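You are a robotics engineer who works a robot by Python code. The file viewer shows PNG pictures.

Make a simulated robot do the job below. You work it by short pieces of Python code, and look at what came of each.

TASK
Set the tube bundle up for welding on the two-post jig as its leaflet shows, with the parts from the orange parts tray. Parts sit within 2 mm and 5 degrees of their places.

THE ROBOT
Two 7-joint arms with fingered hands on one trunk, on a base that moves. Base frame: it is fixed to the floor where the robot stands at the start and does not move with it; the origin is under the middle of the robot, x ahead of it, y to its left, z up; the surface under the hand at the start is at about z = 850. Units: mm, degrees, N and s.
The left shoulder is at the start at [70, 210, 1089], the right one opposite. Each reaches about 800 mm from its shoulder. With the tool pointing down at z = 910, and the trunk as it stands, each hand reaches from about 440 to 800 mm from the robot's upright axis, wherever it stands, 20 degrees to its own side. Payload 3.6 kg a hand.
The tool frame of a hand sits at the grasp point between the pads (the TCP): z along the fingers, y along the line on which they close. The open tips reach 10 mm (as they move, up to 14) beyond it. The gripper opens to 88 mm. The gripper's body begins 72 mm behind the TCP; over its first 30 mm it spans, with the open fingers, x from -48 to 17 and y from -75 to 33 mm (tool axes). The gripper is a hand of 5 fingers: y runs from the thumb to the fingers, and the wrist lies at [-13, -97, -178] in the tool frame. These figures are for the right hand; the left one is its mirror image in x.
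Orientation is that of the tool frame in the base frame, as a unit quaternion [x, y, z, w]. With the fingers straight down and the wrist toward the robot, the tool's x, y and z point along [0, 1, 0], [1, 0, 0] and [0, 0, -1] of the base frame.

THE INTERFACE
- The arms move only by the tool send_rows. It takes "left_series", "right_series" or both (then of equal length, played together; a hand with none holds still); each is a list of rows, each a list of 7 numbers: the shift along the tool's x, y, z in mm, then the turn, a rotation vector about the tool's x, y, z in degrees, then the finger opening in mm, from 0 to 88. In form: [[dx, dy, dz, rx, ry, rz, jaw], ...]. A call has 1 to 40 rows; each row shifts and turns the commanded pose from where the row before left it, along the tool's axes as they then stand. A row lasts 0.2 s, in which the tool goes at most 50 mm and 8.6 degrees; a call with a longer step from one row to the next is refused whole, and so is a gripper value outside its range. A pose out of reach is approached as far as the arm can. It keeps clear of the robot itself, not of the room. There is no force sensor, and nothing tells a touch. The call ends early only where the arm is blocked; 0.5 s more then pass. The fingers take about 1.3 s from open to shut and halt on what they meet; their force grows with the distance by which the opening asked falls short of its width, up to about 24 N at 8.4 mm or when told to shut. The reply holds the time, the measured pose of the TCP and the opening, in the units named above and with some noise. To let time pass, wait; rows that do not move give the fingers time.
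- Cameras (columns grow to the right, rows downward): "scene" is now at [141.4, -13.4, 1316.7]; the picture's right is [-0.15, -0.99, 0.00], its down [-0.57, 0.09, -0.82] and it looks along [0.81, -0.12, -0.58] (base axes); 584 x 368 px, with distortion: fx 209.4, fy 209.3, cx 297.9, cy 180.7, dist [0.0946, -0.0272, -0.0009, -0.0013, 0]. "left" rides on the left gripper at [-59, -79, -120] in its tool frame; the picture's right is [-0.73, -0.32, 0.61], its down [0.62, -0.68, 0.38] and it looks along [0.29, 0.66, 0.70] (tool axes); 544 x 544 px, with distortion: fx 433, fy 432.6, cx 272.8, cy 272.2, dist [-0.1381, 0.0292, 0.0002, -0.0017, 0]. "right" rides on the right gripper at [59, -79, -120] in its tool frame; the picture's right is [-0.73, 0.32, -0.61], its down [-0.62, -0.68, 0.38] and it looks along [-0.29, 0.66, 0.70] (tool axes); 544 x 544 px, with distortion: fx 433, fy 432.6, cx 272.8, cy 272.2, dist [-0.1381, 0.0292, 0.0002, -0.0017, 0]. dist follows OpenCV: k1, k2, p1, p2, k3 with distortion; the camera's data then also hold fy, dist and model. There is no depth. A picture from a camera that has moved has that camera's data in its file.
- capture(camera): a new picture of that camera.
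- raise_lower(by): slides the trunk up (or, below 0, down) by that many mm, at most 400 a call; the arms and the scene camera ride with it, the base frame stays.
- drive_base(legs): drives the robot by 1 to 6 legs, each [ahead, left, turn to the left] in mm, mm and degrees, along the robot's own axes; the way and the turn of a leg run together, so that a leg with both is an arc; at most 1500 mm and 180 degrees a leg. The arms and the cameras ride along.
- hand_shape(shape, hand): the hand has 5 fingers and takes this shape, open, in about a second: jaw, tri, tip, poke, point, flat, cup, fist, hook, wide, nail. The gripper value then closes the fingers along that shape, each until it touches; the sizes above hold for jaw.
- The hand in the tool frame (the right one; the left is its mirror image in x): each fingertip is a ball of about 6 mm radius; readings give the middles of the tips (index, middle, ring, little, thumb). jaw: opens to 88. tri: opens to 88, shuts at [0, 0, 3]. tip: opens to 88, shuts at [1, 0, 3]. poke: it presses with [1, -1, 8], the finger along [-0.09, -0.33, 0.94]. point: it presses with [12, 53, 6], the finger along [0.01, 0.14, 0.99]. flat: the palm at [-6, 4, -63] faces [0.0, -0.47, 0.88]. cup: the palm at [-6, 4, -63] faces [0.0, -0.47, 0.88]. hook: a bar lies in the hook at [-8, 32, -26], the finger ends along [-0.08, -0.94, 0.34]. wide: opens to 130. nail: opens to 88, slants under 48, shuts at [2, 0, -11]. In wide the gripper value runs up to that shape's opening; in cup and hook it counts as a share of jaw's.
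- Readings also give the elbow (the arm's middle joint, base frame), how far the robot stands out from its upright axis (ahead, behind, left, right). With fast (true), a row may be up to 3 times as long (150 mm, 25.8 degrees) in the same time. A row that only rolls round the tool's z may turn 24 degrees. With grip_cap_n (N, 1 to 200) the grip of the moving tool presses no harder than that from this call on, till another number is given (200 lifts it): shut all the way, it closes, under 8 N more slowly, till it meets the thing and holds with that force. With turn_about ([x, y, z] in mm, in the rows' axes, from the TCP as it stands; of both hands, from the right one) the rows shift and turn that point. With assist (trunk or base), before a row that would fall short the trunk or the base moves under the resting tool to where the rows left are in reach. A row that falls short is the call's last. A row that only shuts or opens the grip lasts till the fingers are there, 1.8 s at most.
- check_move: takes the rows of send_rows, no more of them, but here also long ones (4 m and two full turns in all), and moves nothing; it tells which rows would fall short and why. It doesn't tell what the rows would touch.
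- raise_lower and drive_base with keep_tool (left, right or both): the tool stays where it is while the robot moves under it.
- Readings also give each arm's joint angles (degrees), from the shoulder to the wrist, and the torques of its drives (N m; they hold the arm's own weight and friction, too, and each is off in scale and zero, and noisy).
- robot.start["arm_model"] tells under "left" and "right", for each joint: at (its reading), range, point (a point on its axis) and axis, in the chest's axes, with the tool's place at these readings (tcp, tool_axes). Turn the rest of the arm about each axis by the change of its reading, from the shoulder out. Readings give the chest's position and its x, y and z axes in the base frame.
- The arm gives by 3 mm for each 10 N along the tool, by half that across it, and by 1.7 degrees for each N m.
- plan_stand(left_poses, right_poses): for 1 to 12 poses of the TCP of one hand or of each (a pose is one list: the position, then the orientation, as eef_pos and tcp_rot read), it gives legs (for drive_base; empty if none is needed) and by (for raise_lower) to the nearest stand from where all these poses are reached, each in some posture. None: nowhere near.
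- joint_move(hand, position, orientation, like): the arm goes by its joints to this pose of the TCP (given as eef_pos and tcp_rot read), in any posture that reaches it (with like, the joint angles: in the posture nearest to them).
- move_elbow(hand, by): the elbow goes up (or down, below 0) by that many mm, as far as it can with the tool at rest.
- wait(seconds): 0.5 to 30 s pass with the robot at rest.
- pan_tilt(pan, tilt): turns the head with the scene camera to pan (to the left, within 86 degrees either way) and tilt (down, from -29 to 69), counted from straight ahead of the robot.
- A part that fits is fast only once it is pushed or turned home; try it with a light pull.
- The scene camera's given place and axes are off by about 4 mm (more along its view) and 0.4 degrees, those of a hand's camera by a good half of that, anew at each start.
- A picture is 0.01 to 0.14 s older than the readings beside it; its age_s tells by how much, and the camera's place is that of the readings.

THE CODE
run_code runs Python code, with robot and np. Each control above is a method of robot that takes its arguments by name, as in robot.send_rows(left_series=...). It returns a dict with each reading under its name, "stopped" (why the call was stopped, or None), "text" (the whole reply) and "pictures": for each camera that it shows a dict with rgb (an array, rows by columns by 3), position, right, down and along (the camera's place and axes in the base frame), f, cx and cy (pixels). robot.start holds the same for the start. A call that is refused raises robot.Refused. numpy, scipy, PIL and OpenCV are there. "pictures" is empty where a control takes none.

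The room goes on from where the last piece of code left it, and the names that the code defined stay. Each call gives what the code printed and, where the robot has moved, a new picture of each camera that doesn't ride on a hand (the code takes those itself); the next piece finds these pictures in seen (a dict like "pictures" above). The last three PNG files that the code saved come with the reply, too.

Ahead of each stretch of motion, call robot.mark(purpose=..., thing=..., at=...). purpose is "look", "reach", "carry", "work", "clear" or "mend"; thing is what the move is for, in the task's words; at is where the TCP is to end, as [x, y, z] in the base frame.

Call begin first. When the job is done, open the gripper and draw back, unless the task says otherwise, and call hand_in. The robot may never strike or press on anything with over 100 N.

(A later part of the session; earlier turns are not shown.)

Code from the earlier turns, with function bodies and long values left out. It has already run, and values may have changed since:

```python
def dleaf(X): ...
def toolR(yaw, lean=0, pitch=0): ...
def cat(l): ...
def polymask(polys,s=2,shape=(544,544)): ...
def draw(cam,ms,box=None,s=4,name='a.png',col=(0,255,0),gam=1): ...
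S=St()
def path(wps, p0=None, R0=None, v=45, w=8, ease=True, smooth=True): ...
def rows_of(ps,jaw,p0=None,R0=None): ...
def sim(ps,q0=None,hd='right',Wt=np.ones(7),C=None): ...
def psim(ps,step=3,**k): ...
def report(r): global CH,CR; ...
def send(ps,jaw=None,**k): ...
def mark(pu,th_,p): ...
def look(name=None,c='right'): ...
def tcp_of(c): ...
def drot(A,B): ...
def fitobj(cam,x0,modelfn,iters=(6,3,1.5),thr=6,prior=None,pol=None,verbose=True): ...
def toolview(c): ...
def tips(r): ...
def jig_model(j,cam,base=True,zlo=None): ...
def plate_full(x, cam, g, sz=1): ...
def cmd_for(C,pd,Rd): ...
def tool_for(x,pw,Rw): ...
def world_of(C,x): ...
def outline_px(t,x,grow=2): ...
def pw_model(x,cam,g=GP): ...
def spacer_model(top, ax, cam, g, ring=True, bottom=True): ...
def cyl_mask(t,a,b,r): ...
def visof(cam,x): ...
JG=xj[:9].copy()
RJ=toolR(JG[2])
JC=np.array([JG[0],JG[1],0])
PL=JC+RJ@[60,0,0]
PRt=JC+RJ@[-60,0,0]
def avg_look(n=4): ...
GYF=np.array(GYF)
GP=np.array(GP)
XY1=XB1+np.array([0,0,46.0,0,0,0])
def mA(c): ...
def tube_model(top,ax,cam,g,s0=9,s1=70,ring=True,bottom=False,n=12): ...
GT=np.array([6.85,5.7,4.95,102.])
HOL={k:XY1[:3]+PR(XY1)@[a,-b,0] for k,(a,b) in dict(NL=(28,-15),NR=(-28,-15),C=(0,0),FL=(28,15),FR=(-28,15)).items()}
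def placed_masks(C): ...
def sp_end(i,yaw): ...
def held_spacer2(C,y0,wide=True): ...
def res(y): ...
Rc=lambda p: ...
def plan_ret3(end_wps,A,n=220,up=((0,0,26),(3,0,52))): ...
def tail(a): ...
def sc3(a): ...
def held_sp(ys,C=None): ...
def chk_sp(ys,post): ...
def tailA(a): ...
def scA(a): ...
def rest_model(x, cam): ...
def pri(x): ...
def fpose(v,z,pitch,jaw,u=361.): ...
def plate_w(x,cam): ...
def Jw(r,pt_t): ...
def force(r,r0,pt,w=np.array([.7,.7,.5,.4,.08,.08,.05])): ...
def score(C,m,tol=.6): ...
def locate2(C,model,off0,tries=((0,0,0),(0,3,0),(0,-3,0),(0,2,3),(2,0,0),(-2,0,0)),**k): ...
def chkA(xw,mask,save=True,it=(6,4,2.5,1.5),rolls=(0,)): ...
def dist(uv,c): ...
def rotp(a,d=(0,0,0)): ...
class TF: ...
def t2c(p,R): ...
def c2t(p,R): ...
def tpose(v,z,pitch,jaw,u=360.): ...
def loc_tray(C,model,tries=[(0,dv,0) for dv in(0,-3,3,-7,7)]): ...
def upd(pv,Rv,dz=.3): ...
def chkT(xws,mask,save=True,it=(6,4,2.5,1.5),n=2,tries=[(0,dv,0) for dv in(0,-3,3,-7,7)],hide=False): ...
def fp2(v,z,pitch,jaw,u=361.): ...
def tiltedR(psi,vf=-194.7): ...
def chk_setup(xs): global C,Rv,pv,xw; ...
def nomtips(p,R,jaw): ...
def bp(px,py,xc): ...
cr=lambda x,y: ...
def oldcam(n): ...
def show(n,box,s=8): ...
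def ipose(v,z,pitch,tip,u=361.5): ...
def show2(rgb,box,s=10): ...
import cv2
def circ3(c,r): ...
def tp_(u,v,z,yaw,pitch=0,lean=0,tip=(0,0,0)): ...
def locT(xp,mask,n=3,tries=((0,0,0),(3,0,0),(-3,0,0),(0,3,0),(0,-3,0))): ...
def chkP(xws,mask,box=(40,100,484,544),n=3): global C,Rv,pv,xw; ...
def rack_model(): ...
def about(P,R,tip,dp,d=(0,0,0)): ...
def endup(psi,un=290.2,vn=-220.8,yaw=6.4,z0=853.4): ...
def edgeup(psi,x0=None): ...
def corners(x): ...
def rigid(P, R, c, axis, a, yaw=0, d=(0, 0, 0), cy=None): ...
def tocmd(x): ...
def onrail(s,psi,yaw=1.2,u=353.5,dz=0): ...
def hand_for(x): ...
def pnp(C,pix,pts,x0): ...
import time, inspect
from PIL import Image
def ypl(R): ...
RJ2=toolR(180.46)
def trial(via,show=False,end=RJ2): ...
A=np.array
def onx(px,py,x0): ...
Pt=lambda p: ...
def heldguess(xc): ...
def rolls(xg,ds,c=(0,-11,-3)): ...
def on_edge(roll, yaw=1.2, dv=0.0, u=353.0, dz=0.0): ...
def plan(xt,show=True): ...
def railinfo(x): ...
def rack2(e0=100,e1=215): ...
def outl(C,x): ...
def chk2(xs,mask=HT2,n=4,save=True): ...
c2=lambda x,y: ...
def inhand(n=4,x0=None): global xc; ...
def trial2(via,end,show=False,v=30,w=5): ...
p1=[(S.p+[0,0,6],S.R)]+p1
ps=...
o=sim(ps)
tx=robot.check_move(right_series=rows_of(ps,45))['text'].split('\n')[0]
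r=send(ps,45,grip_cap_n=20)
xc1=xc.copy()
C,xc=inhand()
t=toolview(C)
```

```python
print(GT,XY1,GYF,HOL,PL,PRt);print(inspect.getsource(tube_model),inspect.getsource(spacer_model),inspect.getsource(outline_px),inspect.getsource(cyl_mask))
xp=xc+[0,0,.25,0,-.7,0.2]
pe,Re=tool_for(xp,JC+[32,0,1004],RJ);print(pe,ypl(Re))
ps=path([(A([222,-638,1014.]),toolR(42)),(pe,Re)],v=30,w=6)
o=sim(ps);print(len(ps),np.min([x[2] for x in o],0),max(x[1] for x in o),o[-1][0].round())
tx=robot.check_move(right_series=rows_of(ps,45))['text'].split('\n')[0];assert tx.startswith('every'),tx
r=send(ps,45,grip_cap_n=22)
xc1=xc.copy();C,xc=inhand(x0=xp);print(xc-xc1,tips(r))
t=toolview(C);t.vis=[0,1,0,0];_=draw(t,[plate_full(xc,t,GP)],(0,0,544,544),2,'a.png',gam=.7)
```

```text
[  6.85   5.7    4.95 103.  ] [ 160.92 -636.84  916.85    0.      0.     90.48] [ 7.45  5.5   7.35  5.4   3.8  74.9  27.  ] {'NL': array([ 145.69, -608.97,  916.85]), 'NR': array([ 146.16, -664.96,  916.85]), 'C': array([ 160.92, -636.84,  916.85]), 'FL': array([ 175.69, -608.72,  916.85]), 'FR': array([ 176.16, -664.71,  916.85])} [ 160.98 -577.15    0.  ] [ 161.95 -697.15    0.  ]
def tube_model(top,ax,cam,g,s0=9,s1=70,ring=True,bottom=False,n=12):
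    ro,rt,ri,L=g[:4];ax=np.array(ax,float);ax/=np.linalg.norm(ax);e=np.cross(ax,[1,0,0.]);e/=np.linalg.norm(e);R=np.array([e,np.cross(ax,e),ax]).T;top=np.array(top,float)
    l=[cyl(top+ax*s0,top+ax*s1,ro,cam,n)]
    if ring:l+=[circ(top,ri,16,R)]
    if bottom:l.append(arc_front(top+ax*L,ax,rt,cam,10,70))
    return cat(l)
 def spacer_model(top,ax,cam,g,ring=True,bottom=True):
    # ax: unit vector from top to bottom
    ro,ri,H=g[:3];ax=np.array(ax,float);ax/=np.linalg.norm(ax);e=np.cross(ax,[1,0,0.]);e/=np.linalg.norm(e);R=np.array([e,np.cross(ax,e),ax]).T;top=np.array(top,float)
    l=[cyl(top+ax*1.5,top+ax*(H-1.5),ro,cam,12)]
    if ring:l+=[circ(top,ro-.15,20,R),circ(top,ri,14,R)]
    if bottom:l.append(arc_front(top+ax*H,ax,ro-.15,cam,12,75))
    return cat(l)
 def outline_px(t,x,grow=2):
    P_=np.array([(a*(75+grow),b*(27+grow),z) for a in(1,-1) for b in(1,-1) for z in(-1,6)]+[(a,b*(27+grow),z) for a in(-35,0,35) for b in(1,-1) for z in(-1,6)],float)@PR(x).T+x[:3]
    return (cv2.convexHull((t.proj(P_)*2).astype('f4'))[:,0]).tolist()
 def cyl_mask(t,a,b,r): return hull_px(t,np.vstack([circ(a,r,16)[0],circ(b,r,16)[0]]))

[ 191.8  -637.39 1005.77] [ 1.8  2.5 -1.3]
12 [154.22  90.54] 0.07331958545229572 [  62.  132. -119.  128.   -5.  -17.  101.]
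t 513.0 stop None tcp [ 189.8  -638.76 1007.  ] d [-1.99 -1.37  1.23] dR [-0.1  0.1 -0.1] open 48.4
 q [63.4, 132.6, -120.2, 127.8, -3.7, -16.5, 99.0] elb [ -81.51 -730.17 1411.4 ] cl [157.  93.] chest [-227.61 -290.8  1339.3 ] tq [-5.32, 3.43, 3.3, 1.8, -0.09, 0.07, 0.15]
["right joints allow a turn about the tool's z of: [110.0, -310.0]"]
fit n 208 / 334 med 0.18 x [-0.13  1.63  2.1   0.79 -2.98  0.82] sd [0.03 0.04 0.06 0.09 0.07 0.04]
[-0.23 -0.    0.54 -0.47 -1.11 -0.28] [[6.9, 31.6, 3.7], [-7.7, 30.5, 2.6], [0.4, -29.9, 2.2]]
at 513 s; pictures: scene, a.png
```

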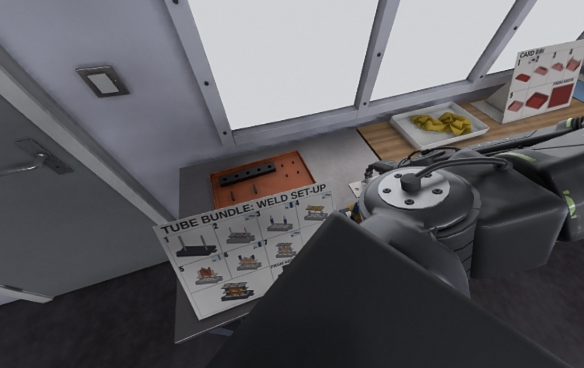

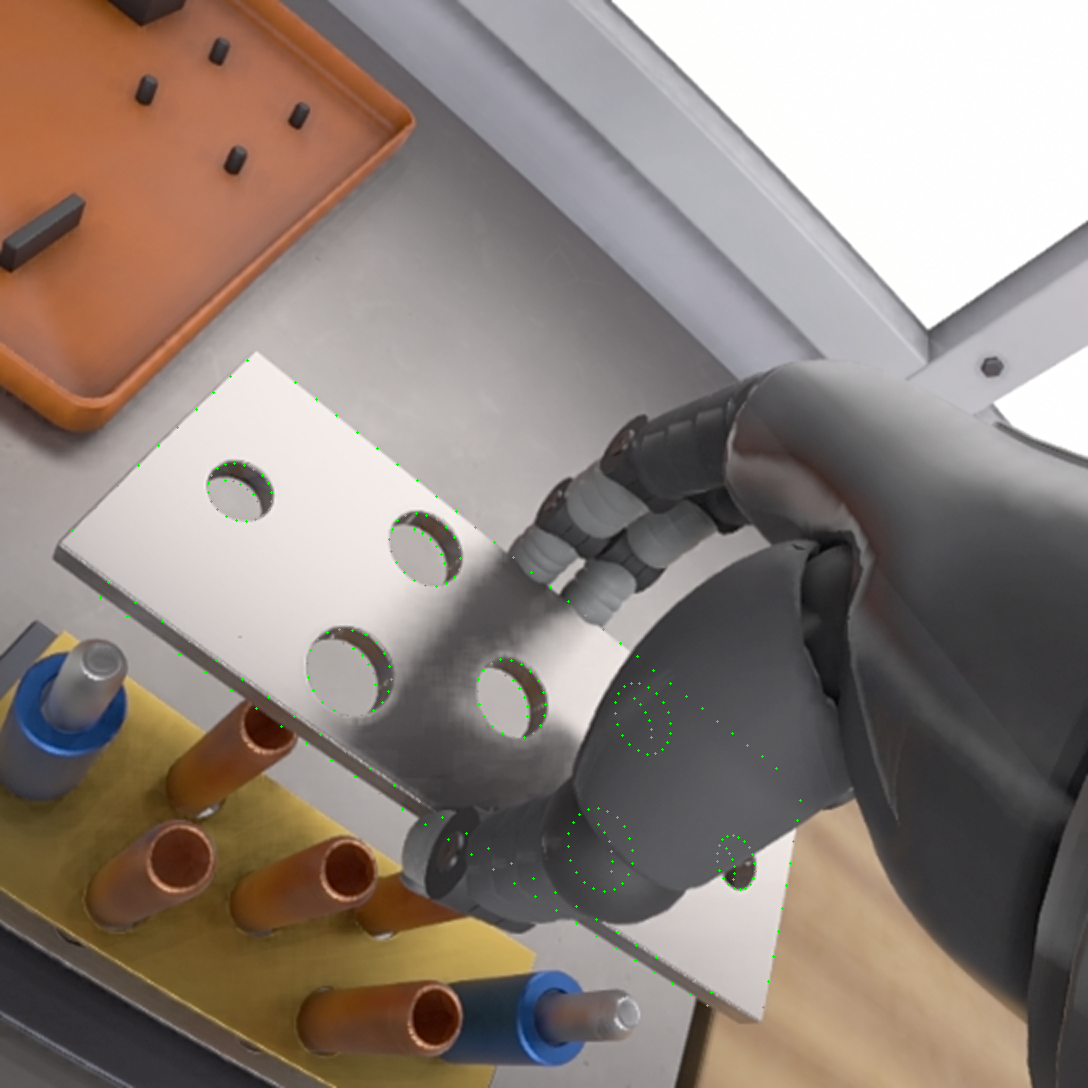

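```python
HG=[(398,850),(420,812),(460,805),(570,785),(600,700),(640,630),(600,628),(560,600),(510,560),(540,500),(620,420),(780,355),(1088,420),(1088,1088),(1020,1020),(850,810),(690,895),(620,930),(510,937),(410,890)]
def post_model(c,zlo=960):
    return jig_model(JG,c,base=False,zlo=zlo)
def locj(C,xc,zlo=961):
    t=toolview(C)
    sp=[cyl_mask(C,P_+[0,0,917],P_+[0,0,959.5],11.5) for P_ in(PL,PRt)]
    C.mask=polymask([HG,outline_px(t,xc)]+placed_masks(C))
    def mod(c):
        c.vis=visof(c,XY1);return cat([post_model(c,zlo),pw_model(XY1,c,GYF)])
    locate2(C,mod,np.array([-1.5,.5,0]),thr=4,iters=(8,5,3,2,1.5),sign=(2,2,2,.2,.2,.2));return mod
mod=locj(C,xc)
C.mask=polymask([HG,outline_px(toolview(C),xc)]);ms=[];TT={}
for k in ('NL','NR','C','FL'):
    h=HOL[k];f=lambda y:tube_model(h+y,-y,C,GT,s0=7,s1=45,n=10)
    y=fitobj(C,[0,0,51.5],f,iters=(5,2.5,1.5),thr=3,prior=lambda y:np.r_[y[:2]/2,(y[2]-51.6)/.5],verbose=False);ms.append(f(y));TT[k]=h+y
    nom=JC+RJ@np.array(dict(NL=(28,-15,0),NR=(-28,-15,0),C=(0,0,0),FL=(28,15,0))[k]);print(k,y,'top - nominal',(h+y-nom)[:2])
_=draw(C,[mod(C)]+ms,(0,280,380,544),4,'a.png',gam=.7)
pw,Rw=world_of(C,xc);print('plate',pw-JC,'rot',drot(Rw,RJ))
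```

```text
locate n 170 med 0.25 d [-0.64  0.66  0.34  0.05  0.13 -0.06] | tcp [ 190.11 -637.11 1005.13] off [-1.68  0.27 -0.64] [-0.14  0.09  0.  ]
NL [ 0.39  0.98 52.07] top - nominal [-0.16  1.29]
NR [ 0.34  0.25 51.86] top - nominal [-0.19  0.56]
C [ 0.3   0.97 51.93] top - nominal [-0.24  1.28]
FL [ 0.3   1.09 51.64] top - nominal [-0.25  1.4 ]
plate [  30.32    0.05 1003.06] rot [-0.56 -0.41  0.47]
at 513 s; pictures: a.png
```

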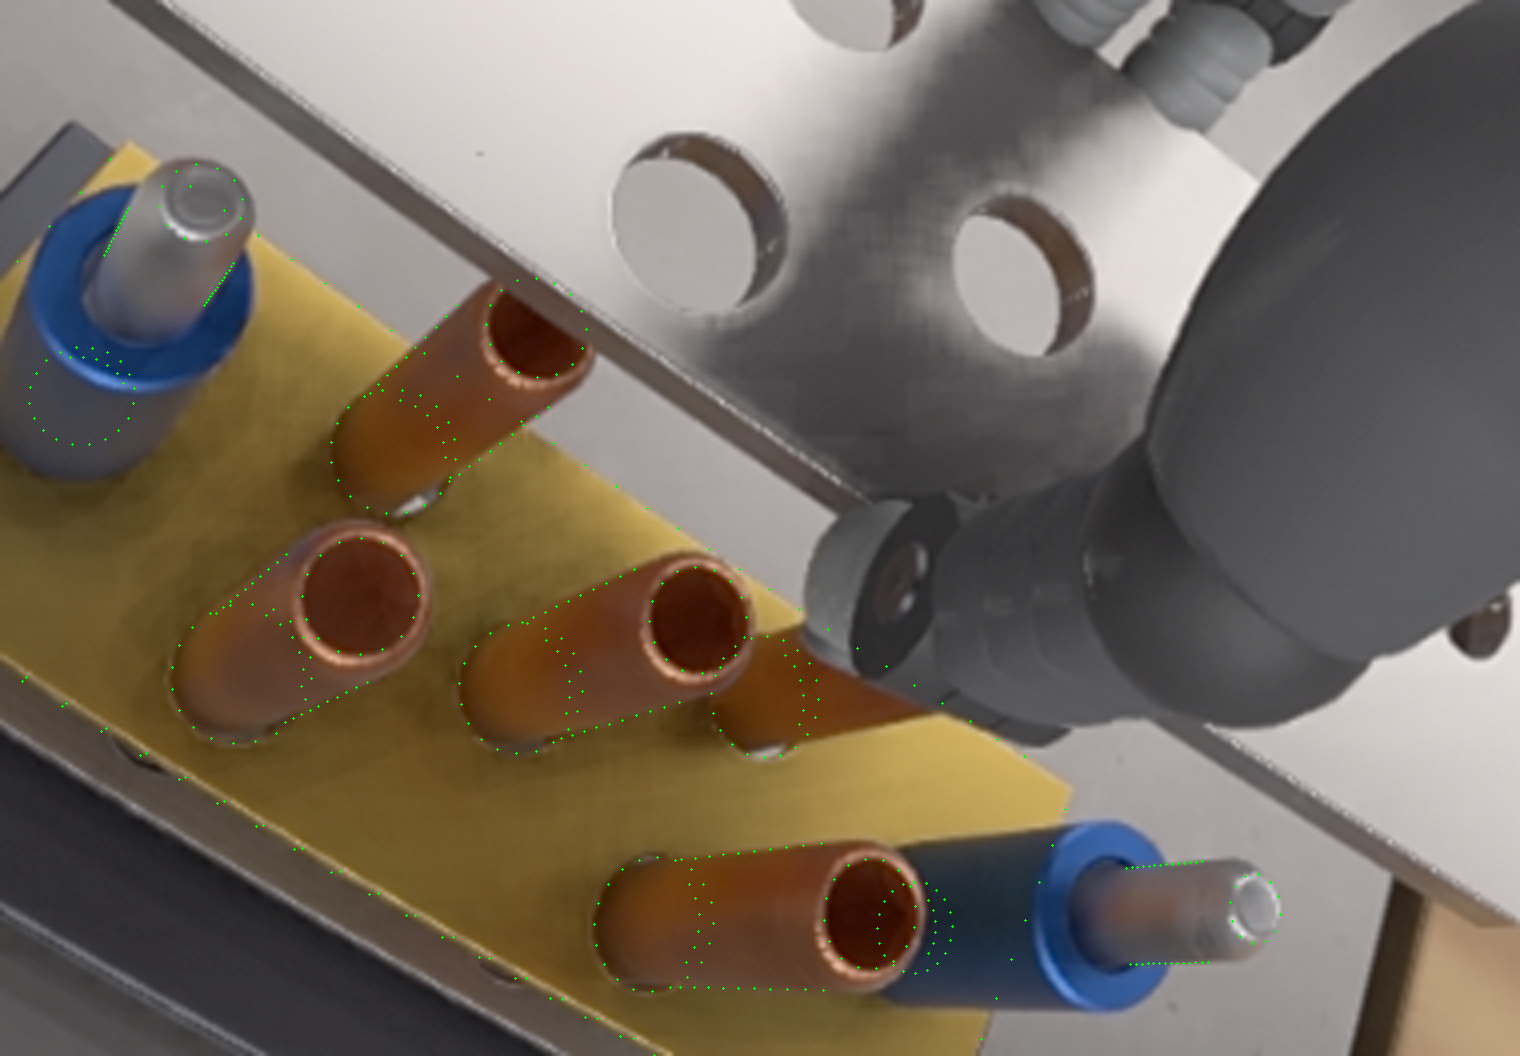

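```python
xp=xc+[0,0,.15,0,-.35,0]
pd,Rd=tool_for(xp,JC+[0,.2,991.5],RJ);pe,Re=cmd_for(C,pd,Rd);print(pe,ypl(Re))
ps=path([(pe+[4,0,5],Re),(pe,Re)],v=14,w=4);print(len(ps))
r=send(ps,45,grip_cap_n=22)
xc1=xc.copy();C,xc=inhand(x0=xp);print(xc-xc1)
def locj2(C,xc,off=(-1.5,.5,-.5)):
    t=toolview(C);C.mask=polymask([HG,outline_px(t,xc)]+placed_masks(C))
    def mod(c):
        c.vis=visof(c,XY1);return cat([pw_model(XY1,c,GYF),jig_model(JG,c,zlo=961)])
    locate2(C,mod,np.array(off),thr=4,iters=(8,5,3,2,1.5),sign=(2,2,2,.15,.15,.15))
    pw,Rw=world_of(C,xc);print('plate',pw-JC,'rot',drot(Rw,RJ))
    for s_ in(60,-60):print('  hole-post',(pw+Rw@[s_,0,6])-(JC+RJ@[s_,0,0]))
    t.vis=[0,1,0,0];m=plate_full(xc,t,GP);pv,Rv=tcp_of(C)
    _=draw(C,[mod(C),m[0]@Rv.T+pv],(0,150,400,544),3,'a.png',gam=.7)
    Image.fromarray(cv2.resize((255*(C.rgb[150:,:400]/255.)**.7).astype('u1'),None,fx=3,fy=3,interpolation=cv2.INTER_CUBIC)).save('b.png')
    return pw,Rw
pw,Rw=locj2(C,xc)
```

```text
[ 161.48 -637.27  994.37] [ 1.3  3.5 -0.9]
4
t 514.2 stop None tcp [ 161.21 -638.77  993.8 ] d [-0.27 -1.5  -0.57] dR [0.1 0.  0. ] open 48.4
 q [68.2, 136.7, -127.2, 129.0, -7.7, -15.6, 97.7] elb [-110.22 -730.47 1400.2 ] cl [169. 106.] chest [-227.67 -290.88 1339.3 ] tq [-5.43, 2.29, 2.66, 1.75, -0.16, 0.2, 0.06]
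["right joints allow a turn about the tool's z of: [110.0, -300.0]"]
fit n 208 / 334 med 0.2 x [-0.17  1.59  2.14  0.81 -3.01  0.79] sd [0.03 0.04 0.06 0.09 0.06 0.04]
[-0.04 -0.04  0.04  0.02 -0.03 -0.03]
locate n 88 med 0.18 d [ 0.72 -1.36  0.96 -0.02 -0.17 -0.02] | tcp [ 159.55 -636.4   993.94] off [-1.93  0.87 -0.43] [ 0.22  0.09 -0.01]
plate [ -0.29   0.76 991.82] rot [0.68 0.02 0.02]
  hole-post [ -0.31   0.82 986.53]
  hole-post [ -0.27   0.83 985.11]
at 514 s; pictures: scene, a.png, b.png
```

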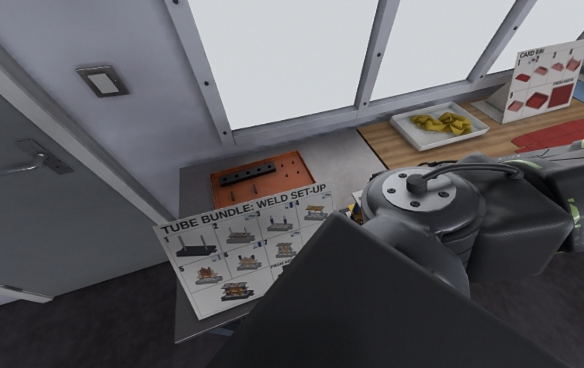

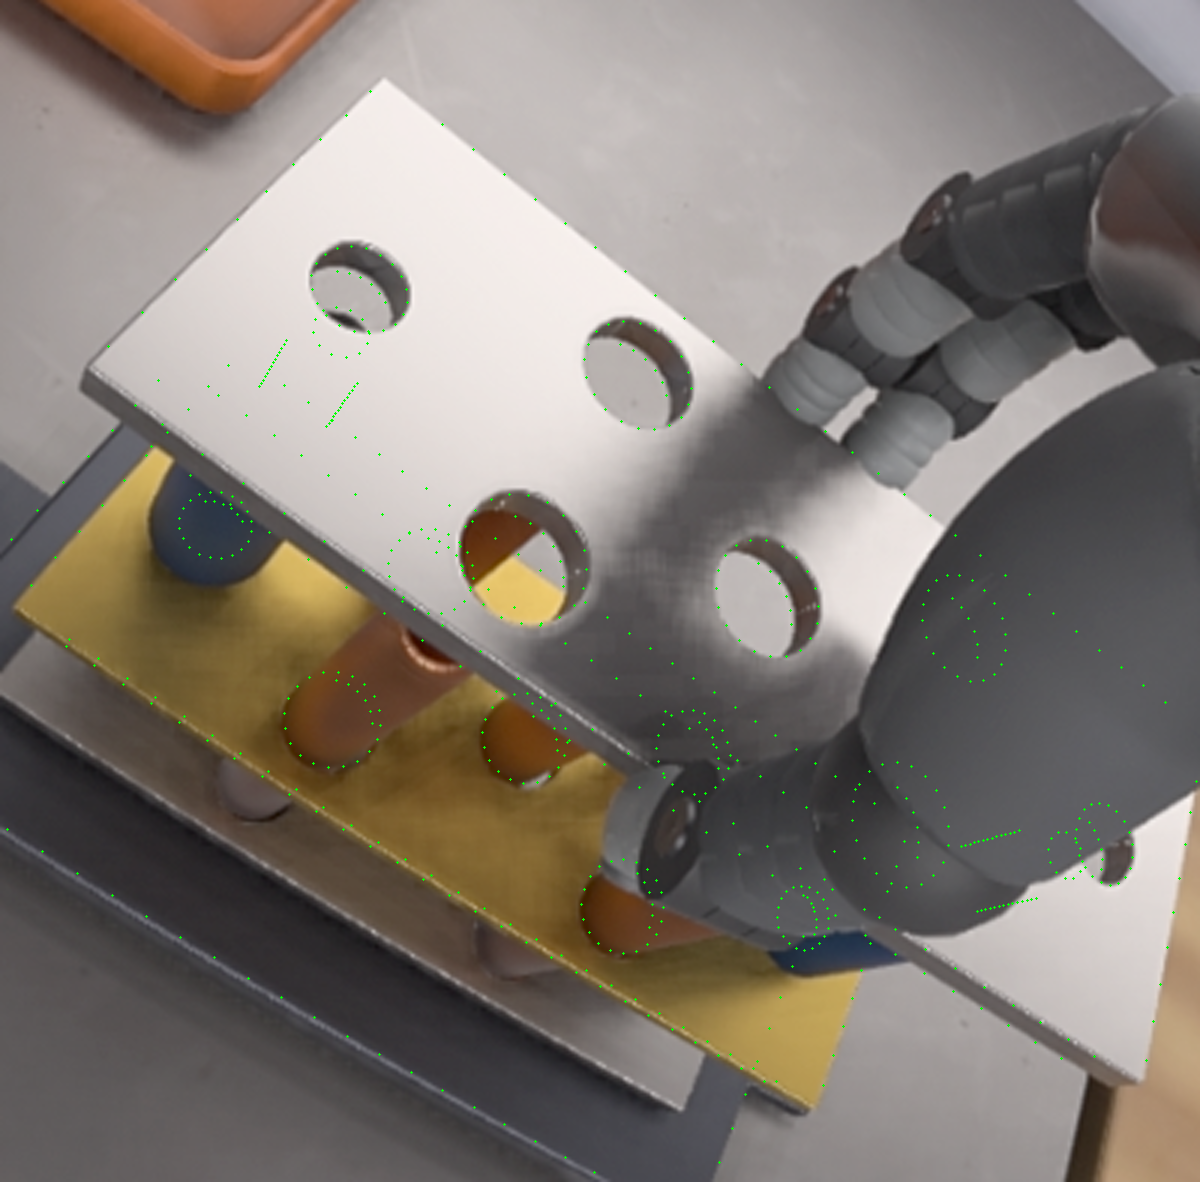

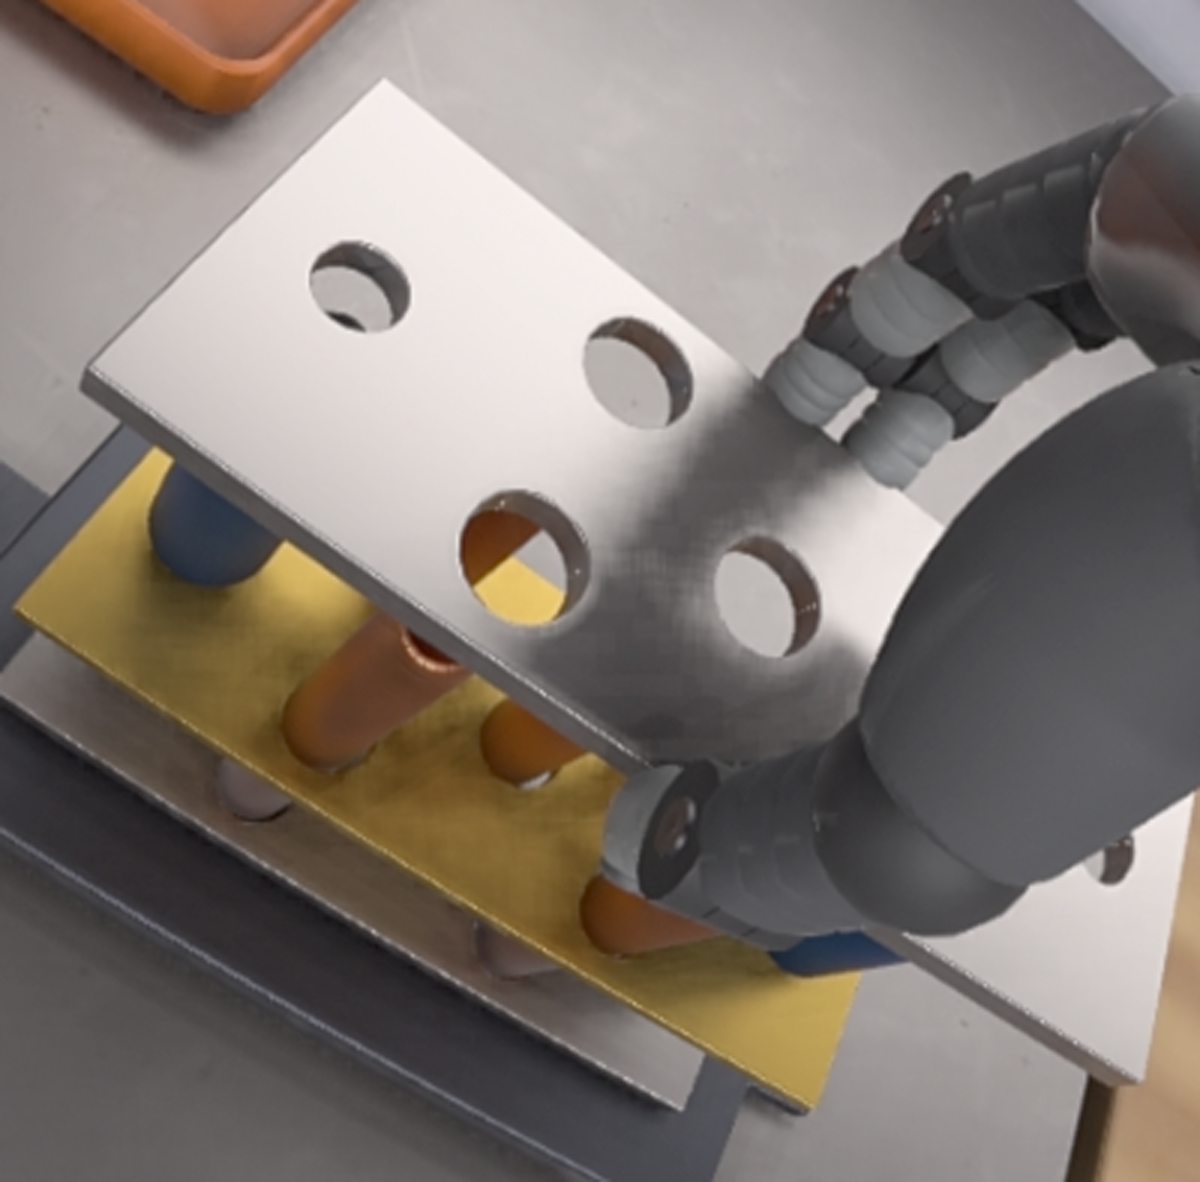

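```python
pd,Rd=tool_for(xc,JC+[0,.15,977.2],RJ);pe,Re=cmd_for(C,pd,Rd);print(pe,ypl(Re))
dz=S.p[2]-pe[2]
ps=[(pe+[0,0,z],Re) for z in (dz-1.5,dz-4,dz-7,dz-10,1.8,0)]
r0=S.r
r=send(ps,45,grip_cap_n=22)
xc1=xc.copy();C,xc=inhand();print(xc-xc1)
pw,Rw=locj2(C,xc)
```

```text
[ 161.77 -637.85  979.76] [ 1.3  2.8 -0.9]
t 515.7 stop None tcp [ 160.71 -637.82  979.5 ] d [-1.06  0.03 -0.26] dR [ 0.1 -0.2 -0.1] open 48.4
 q [72.0, 135.9, -130.9, 127.5, -9.4, -16.9, 97.0] elb [-107.33 -732.01 1382.1 ] cl [164. 101.] chest [-227.66 -291.02 1339.3 ] tq [-5.72, 1.67, 2.83, 2.19, -0.21, 0.14, 0.09]
["right joints allow a turn about the tool's z of: [110.0, -300.0]"]
fit n 194 / 334 med 0.17 x [-0.35  1.55  2.14  0.86 -3.08  0.61] sd [0.02 0.04 0.06 0.09 0.06 0.04]
[-0.17 -0.04  0.    0.06 -0.06 -0.18]
locate n 90 med 0.17 d [ 0.06 -0.56  0.47  0.02 -0.05  0.1 ] | tcp [ 158.96 -636.98  979.12] off [-2.81  0.87 -0.64] [ 0.26 -0.18 -0.07]
plate [ -0.91  -0.02 976.99] rot [-0.02 -0.22  0.12]
  hole-post [ -1.01  -0.03 970.97]
  hole-post [ -0.76  -0.03 971.01]
at 516 s; pictures: scene, a.png, b.png
```

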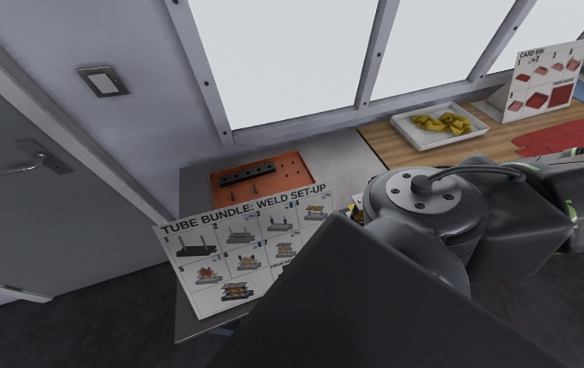

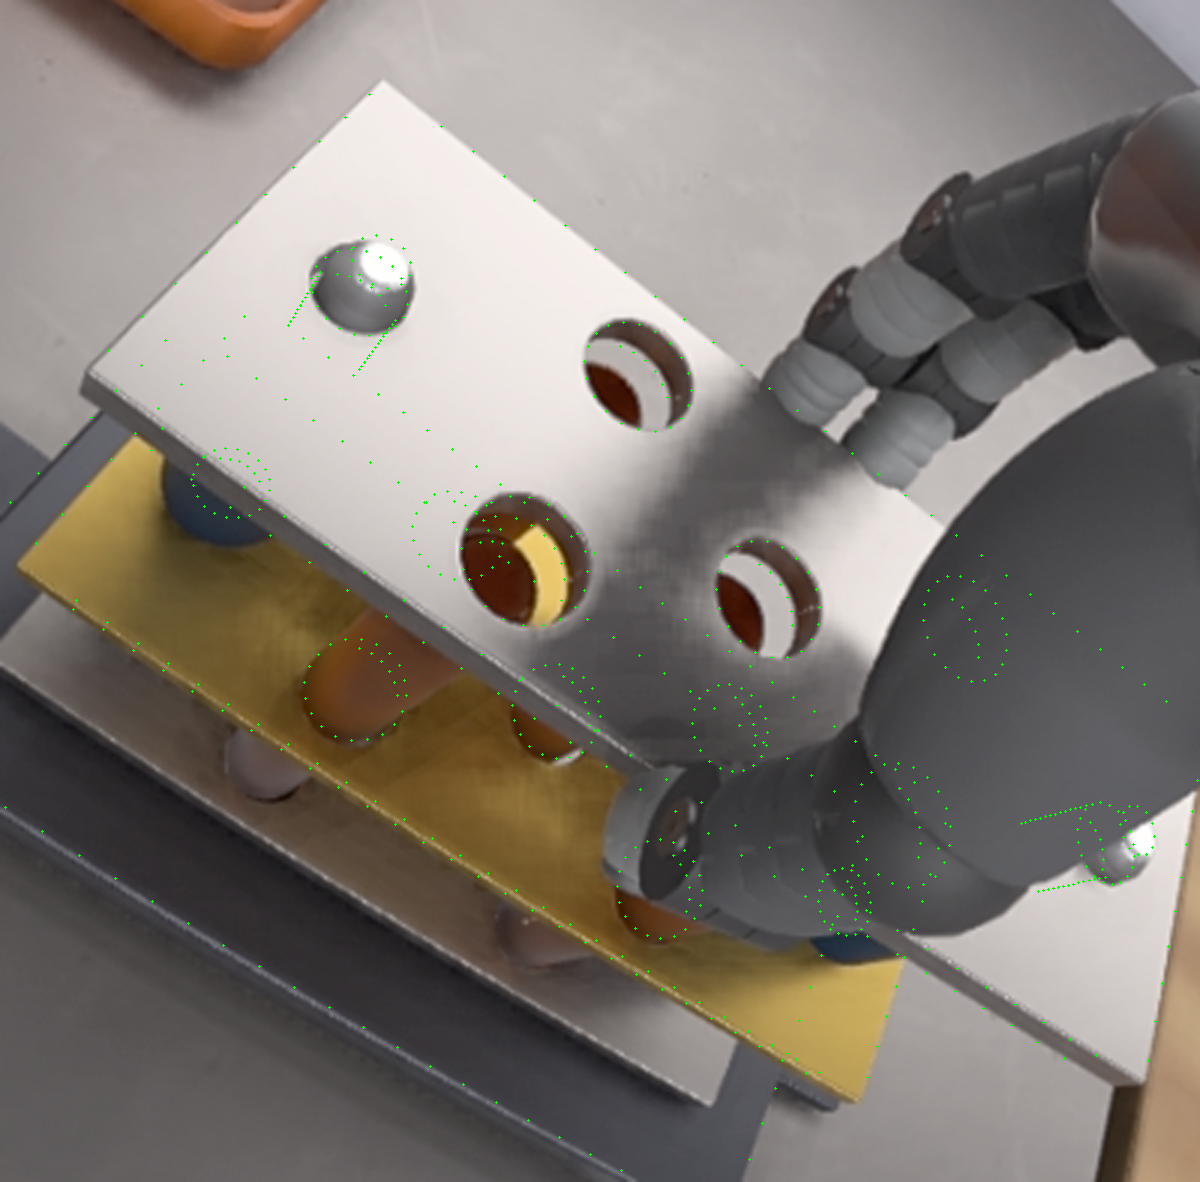

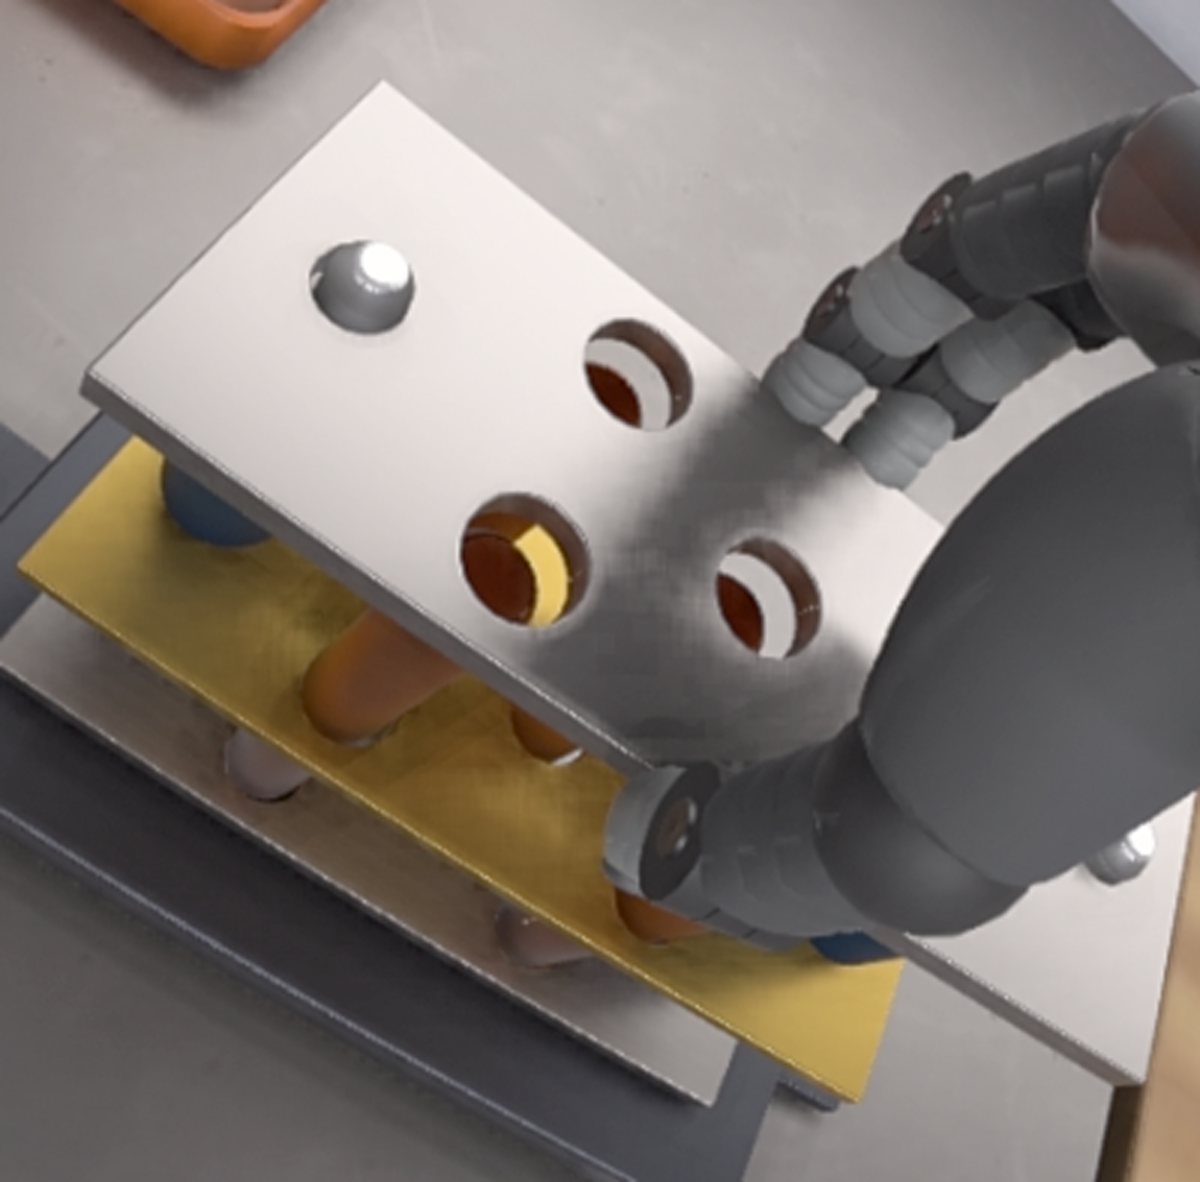

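```python
pe=S.p+np.array([.5,.3,-12.5]);Re=S.R
ps=[(pe+[0,0,z],Re) for z in (11,9,7,4.5,2,0.5,0)]
r=send(ps,45,grip_cap_n=22)
xc1=xc.copy();C,xc=inhand();print(xc-xc1)
pw,Rw=locj2(C,xc)
```

```text
t 517.5 stop None tcp [ 162.07 -638.84  967.1 ] d [-0.2  -1.29 -0.16] dR [ 0.1 -0.2 -0.1] open 47.7
 q [73.6, 134.3, -133.3, 125.8, -13.3, -17.5, 100.6] elb [-101.78 -735.67 1376.3 ] cl [160.  97.] chest [-227.89 -290.83 1338.9 ] tq [-5.2, 1.51, 3.26, 2.12, -0.21, 0.08, 0.09]
["right joints allow a turn about the tool's z of: [110.0, -300.0]"]
fit n 180 / 334 med 0.23 x [-0.2   1.11  2.08  0.6  -3.53  0.9 ] sd [0.03 0.04 0.07 0.1  0.07 0.04]
[ 0.15 -0.44 -0.06 -0.26 -0.45  0.29]
locate n 79 med 0.14 d [ 2.73  1.6   0.46  0.03 -0.1  -0.07] | tcp [ 160.88 -636.97  967.2 ] off [-1.39  0.58 -0.05] [ 0.19 -0.18 -0.03]
plate [  0.56   0.12 965.13] rot [-0.54 -0.47 -0.13]
  hole-post [  0.75   0.06 958.57]
  hole-post [  0.47   0.06 959.7 ]
at 517 s; pictures: scene, a.png, b.png
```

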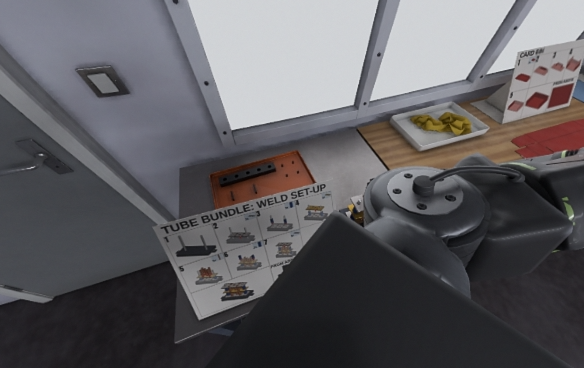

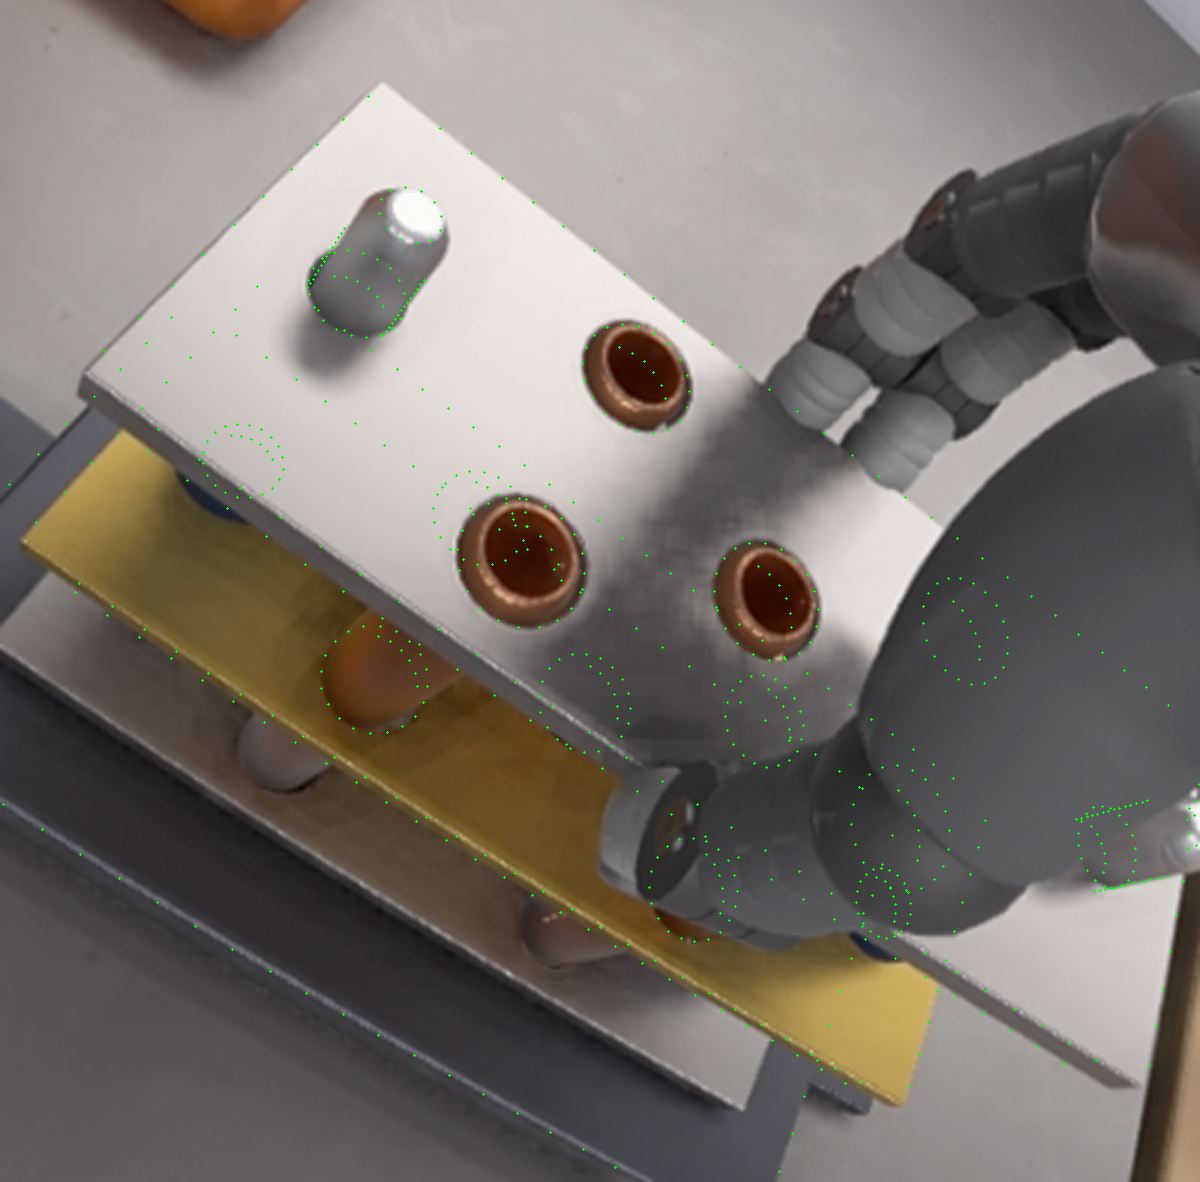

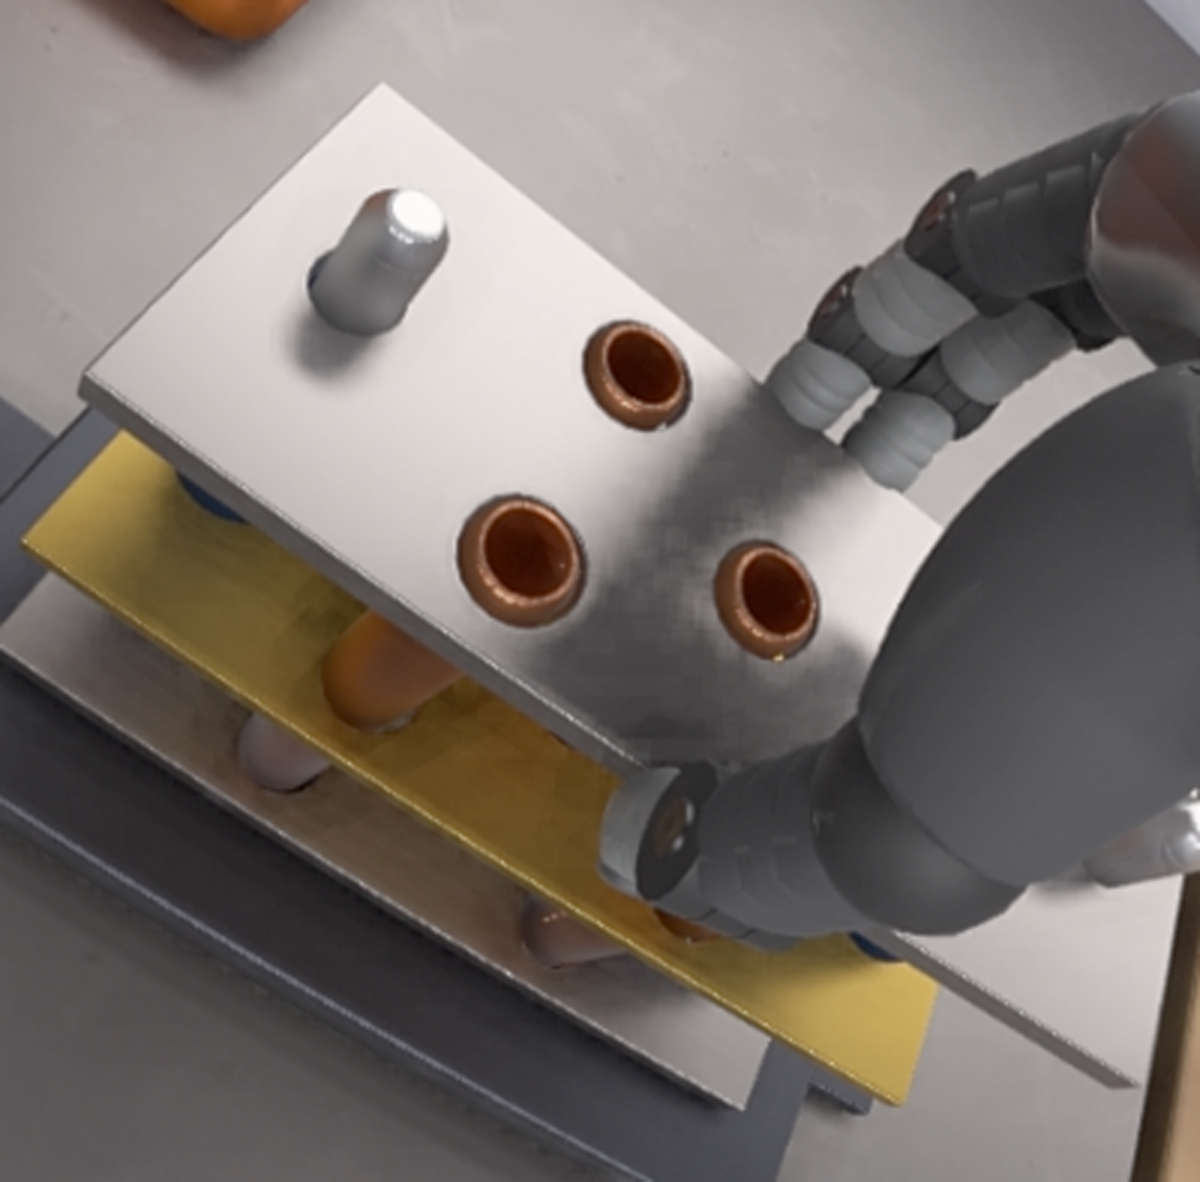

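```python
p0=S.p+np.array([0,0,-.8]);R0=S.R
r=send([(p0,R0)]*2,45,grip_cap_n=22)
pend=A([222,-640,1040.])
mark('clear','steel plate',pend)
a=[(p0,R0)]*3
b=path([(p0+[0,0,28],R0),(p0+[14,0,50],R0),(pend,toolR(4))],p0,R0,v=18)
ps=a+b;js=[54,62,68]+list(np.linspace(71,88,len(b)))
o=sim(ps);print(len(ps),np.min([x[2] for x in o],0),max(x[1] for x in o))
tx=robot.check_move(right_series=rows_of(ps,js))['text'].split('\n')[0];assert tx.startswith('every'),tx
r=send(ps,js,grip_cap_n=200)
C=avg_look(6);Image.fromarray(cv2.resize((255*(C.rgb/255.)**.75).astype('u1'),None,fx=2,fy=2,interpolation=cv2.INTER_CUBIC)).save('a.png')
sc=look('b.png','scene')
```

```text
t 518.2 stop None tcp [ 160.72 -638.88  966.8 ] d [-1.55 -1.33  0.34] dR [ 0.1 -0.2 -0.1] open 48.6
 q [73.8, 134.2, -133.5, 125.7, -13.3, -17.5, 100.5] elb [-100.95 -737.16 1374.9 ] cl [162.  98.] chest [-230.28 -291.95 1338.9 ] tq [-6.28, 1.7, 2.7, 2.37, -0.09, 0.05, 0.07]
["right joints allow a turn about the tool's z of: [110.0, -300.0]"]
11 [156.14  87.05] 0.06996721286536597
t 521.8 stop None tcp [ 220.58 -641.13 1040.9 ] d [-1.42 -1.13  0.9 ] dR [-0.1  0.1  0.2] open 79.7
 q [47.5, 130.4, -103.6, 127.7, 3.0, -14.6, 100.7] elb [ -40.25 -716.92 1455.1 ] cl [159.  90.] chest [-228.22 -291.07 1339.3 ] tq [-3.65, 5.07, 2.4, 0.6, -0.06, 0.06, 0.0]
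["right joints allow a turn about the tool's z of: [120.0, -310.0]"]
at 523 s; pictures: scene, a.png, b.png
```

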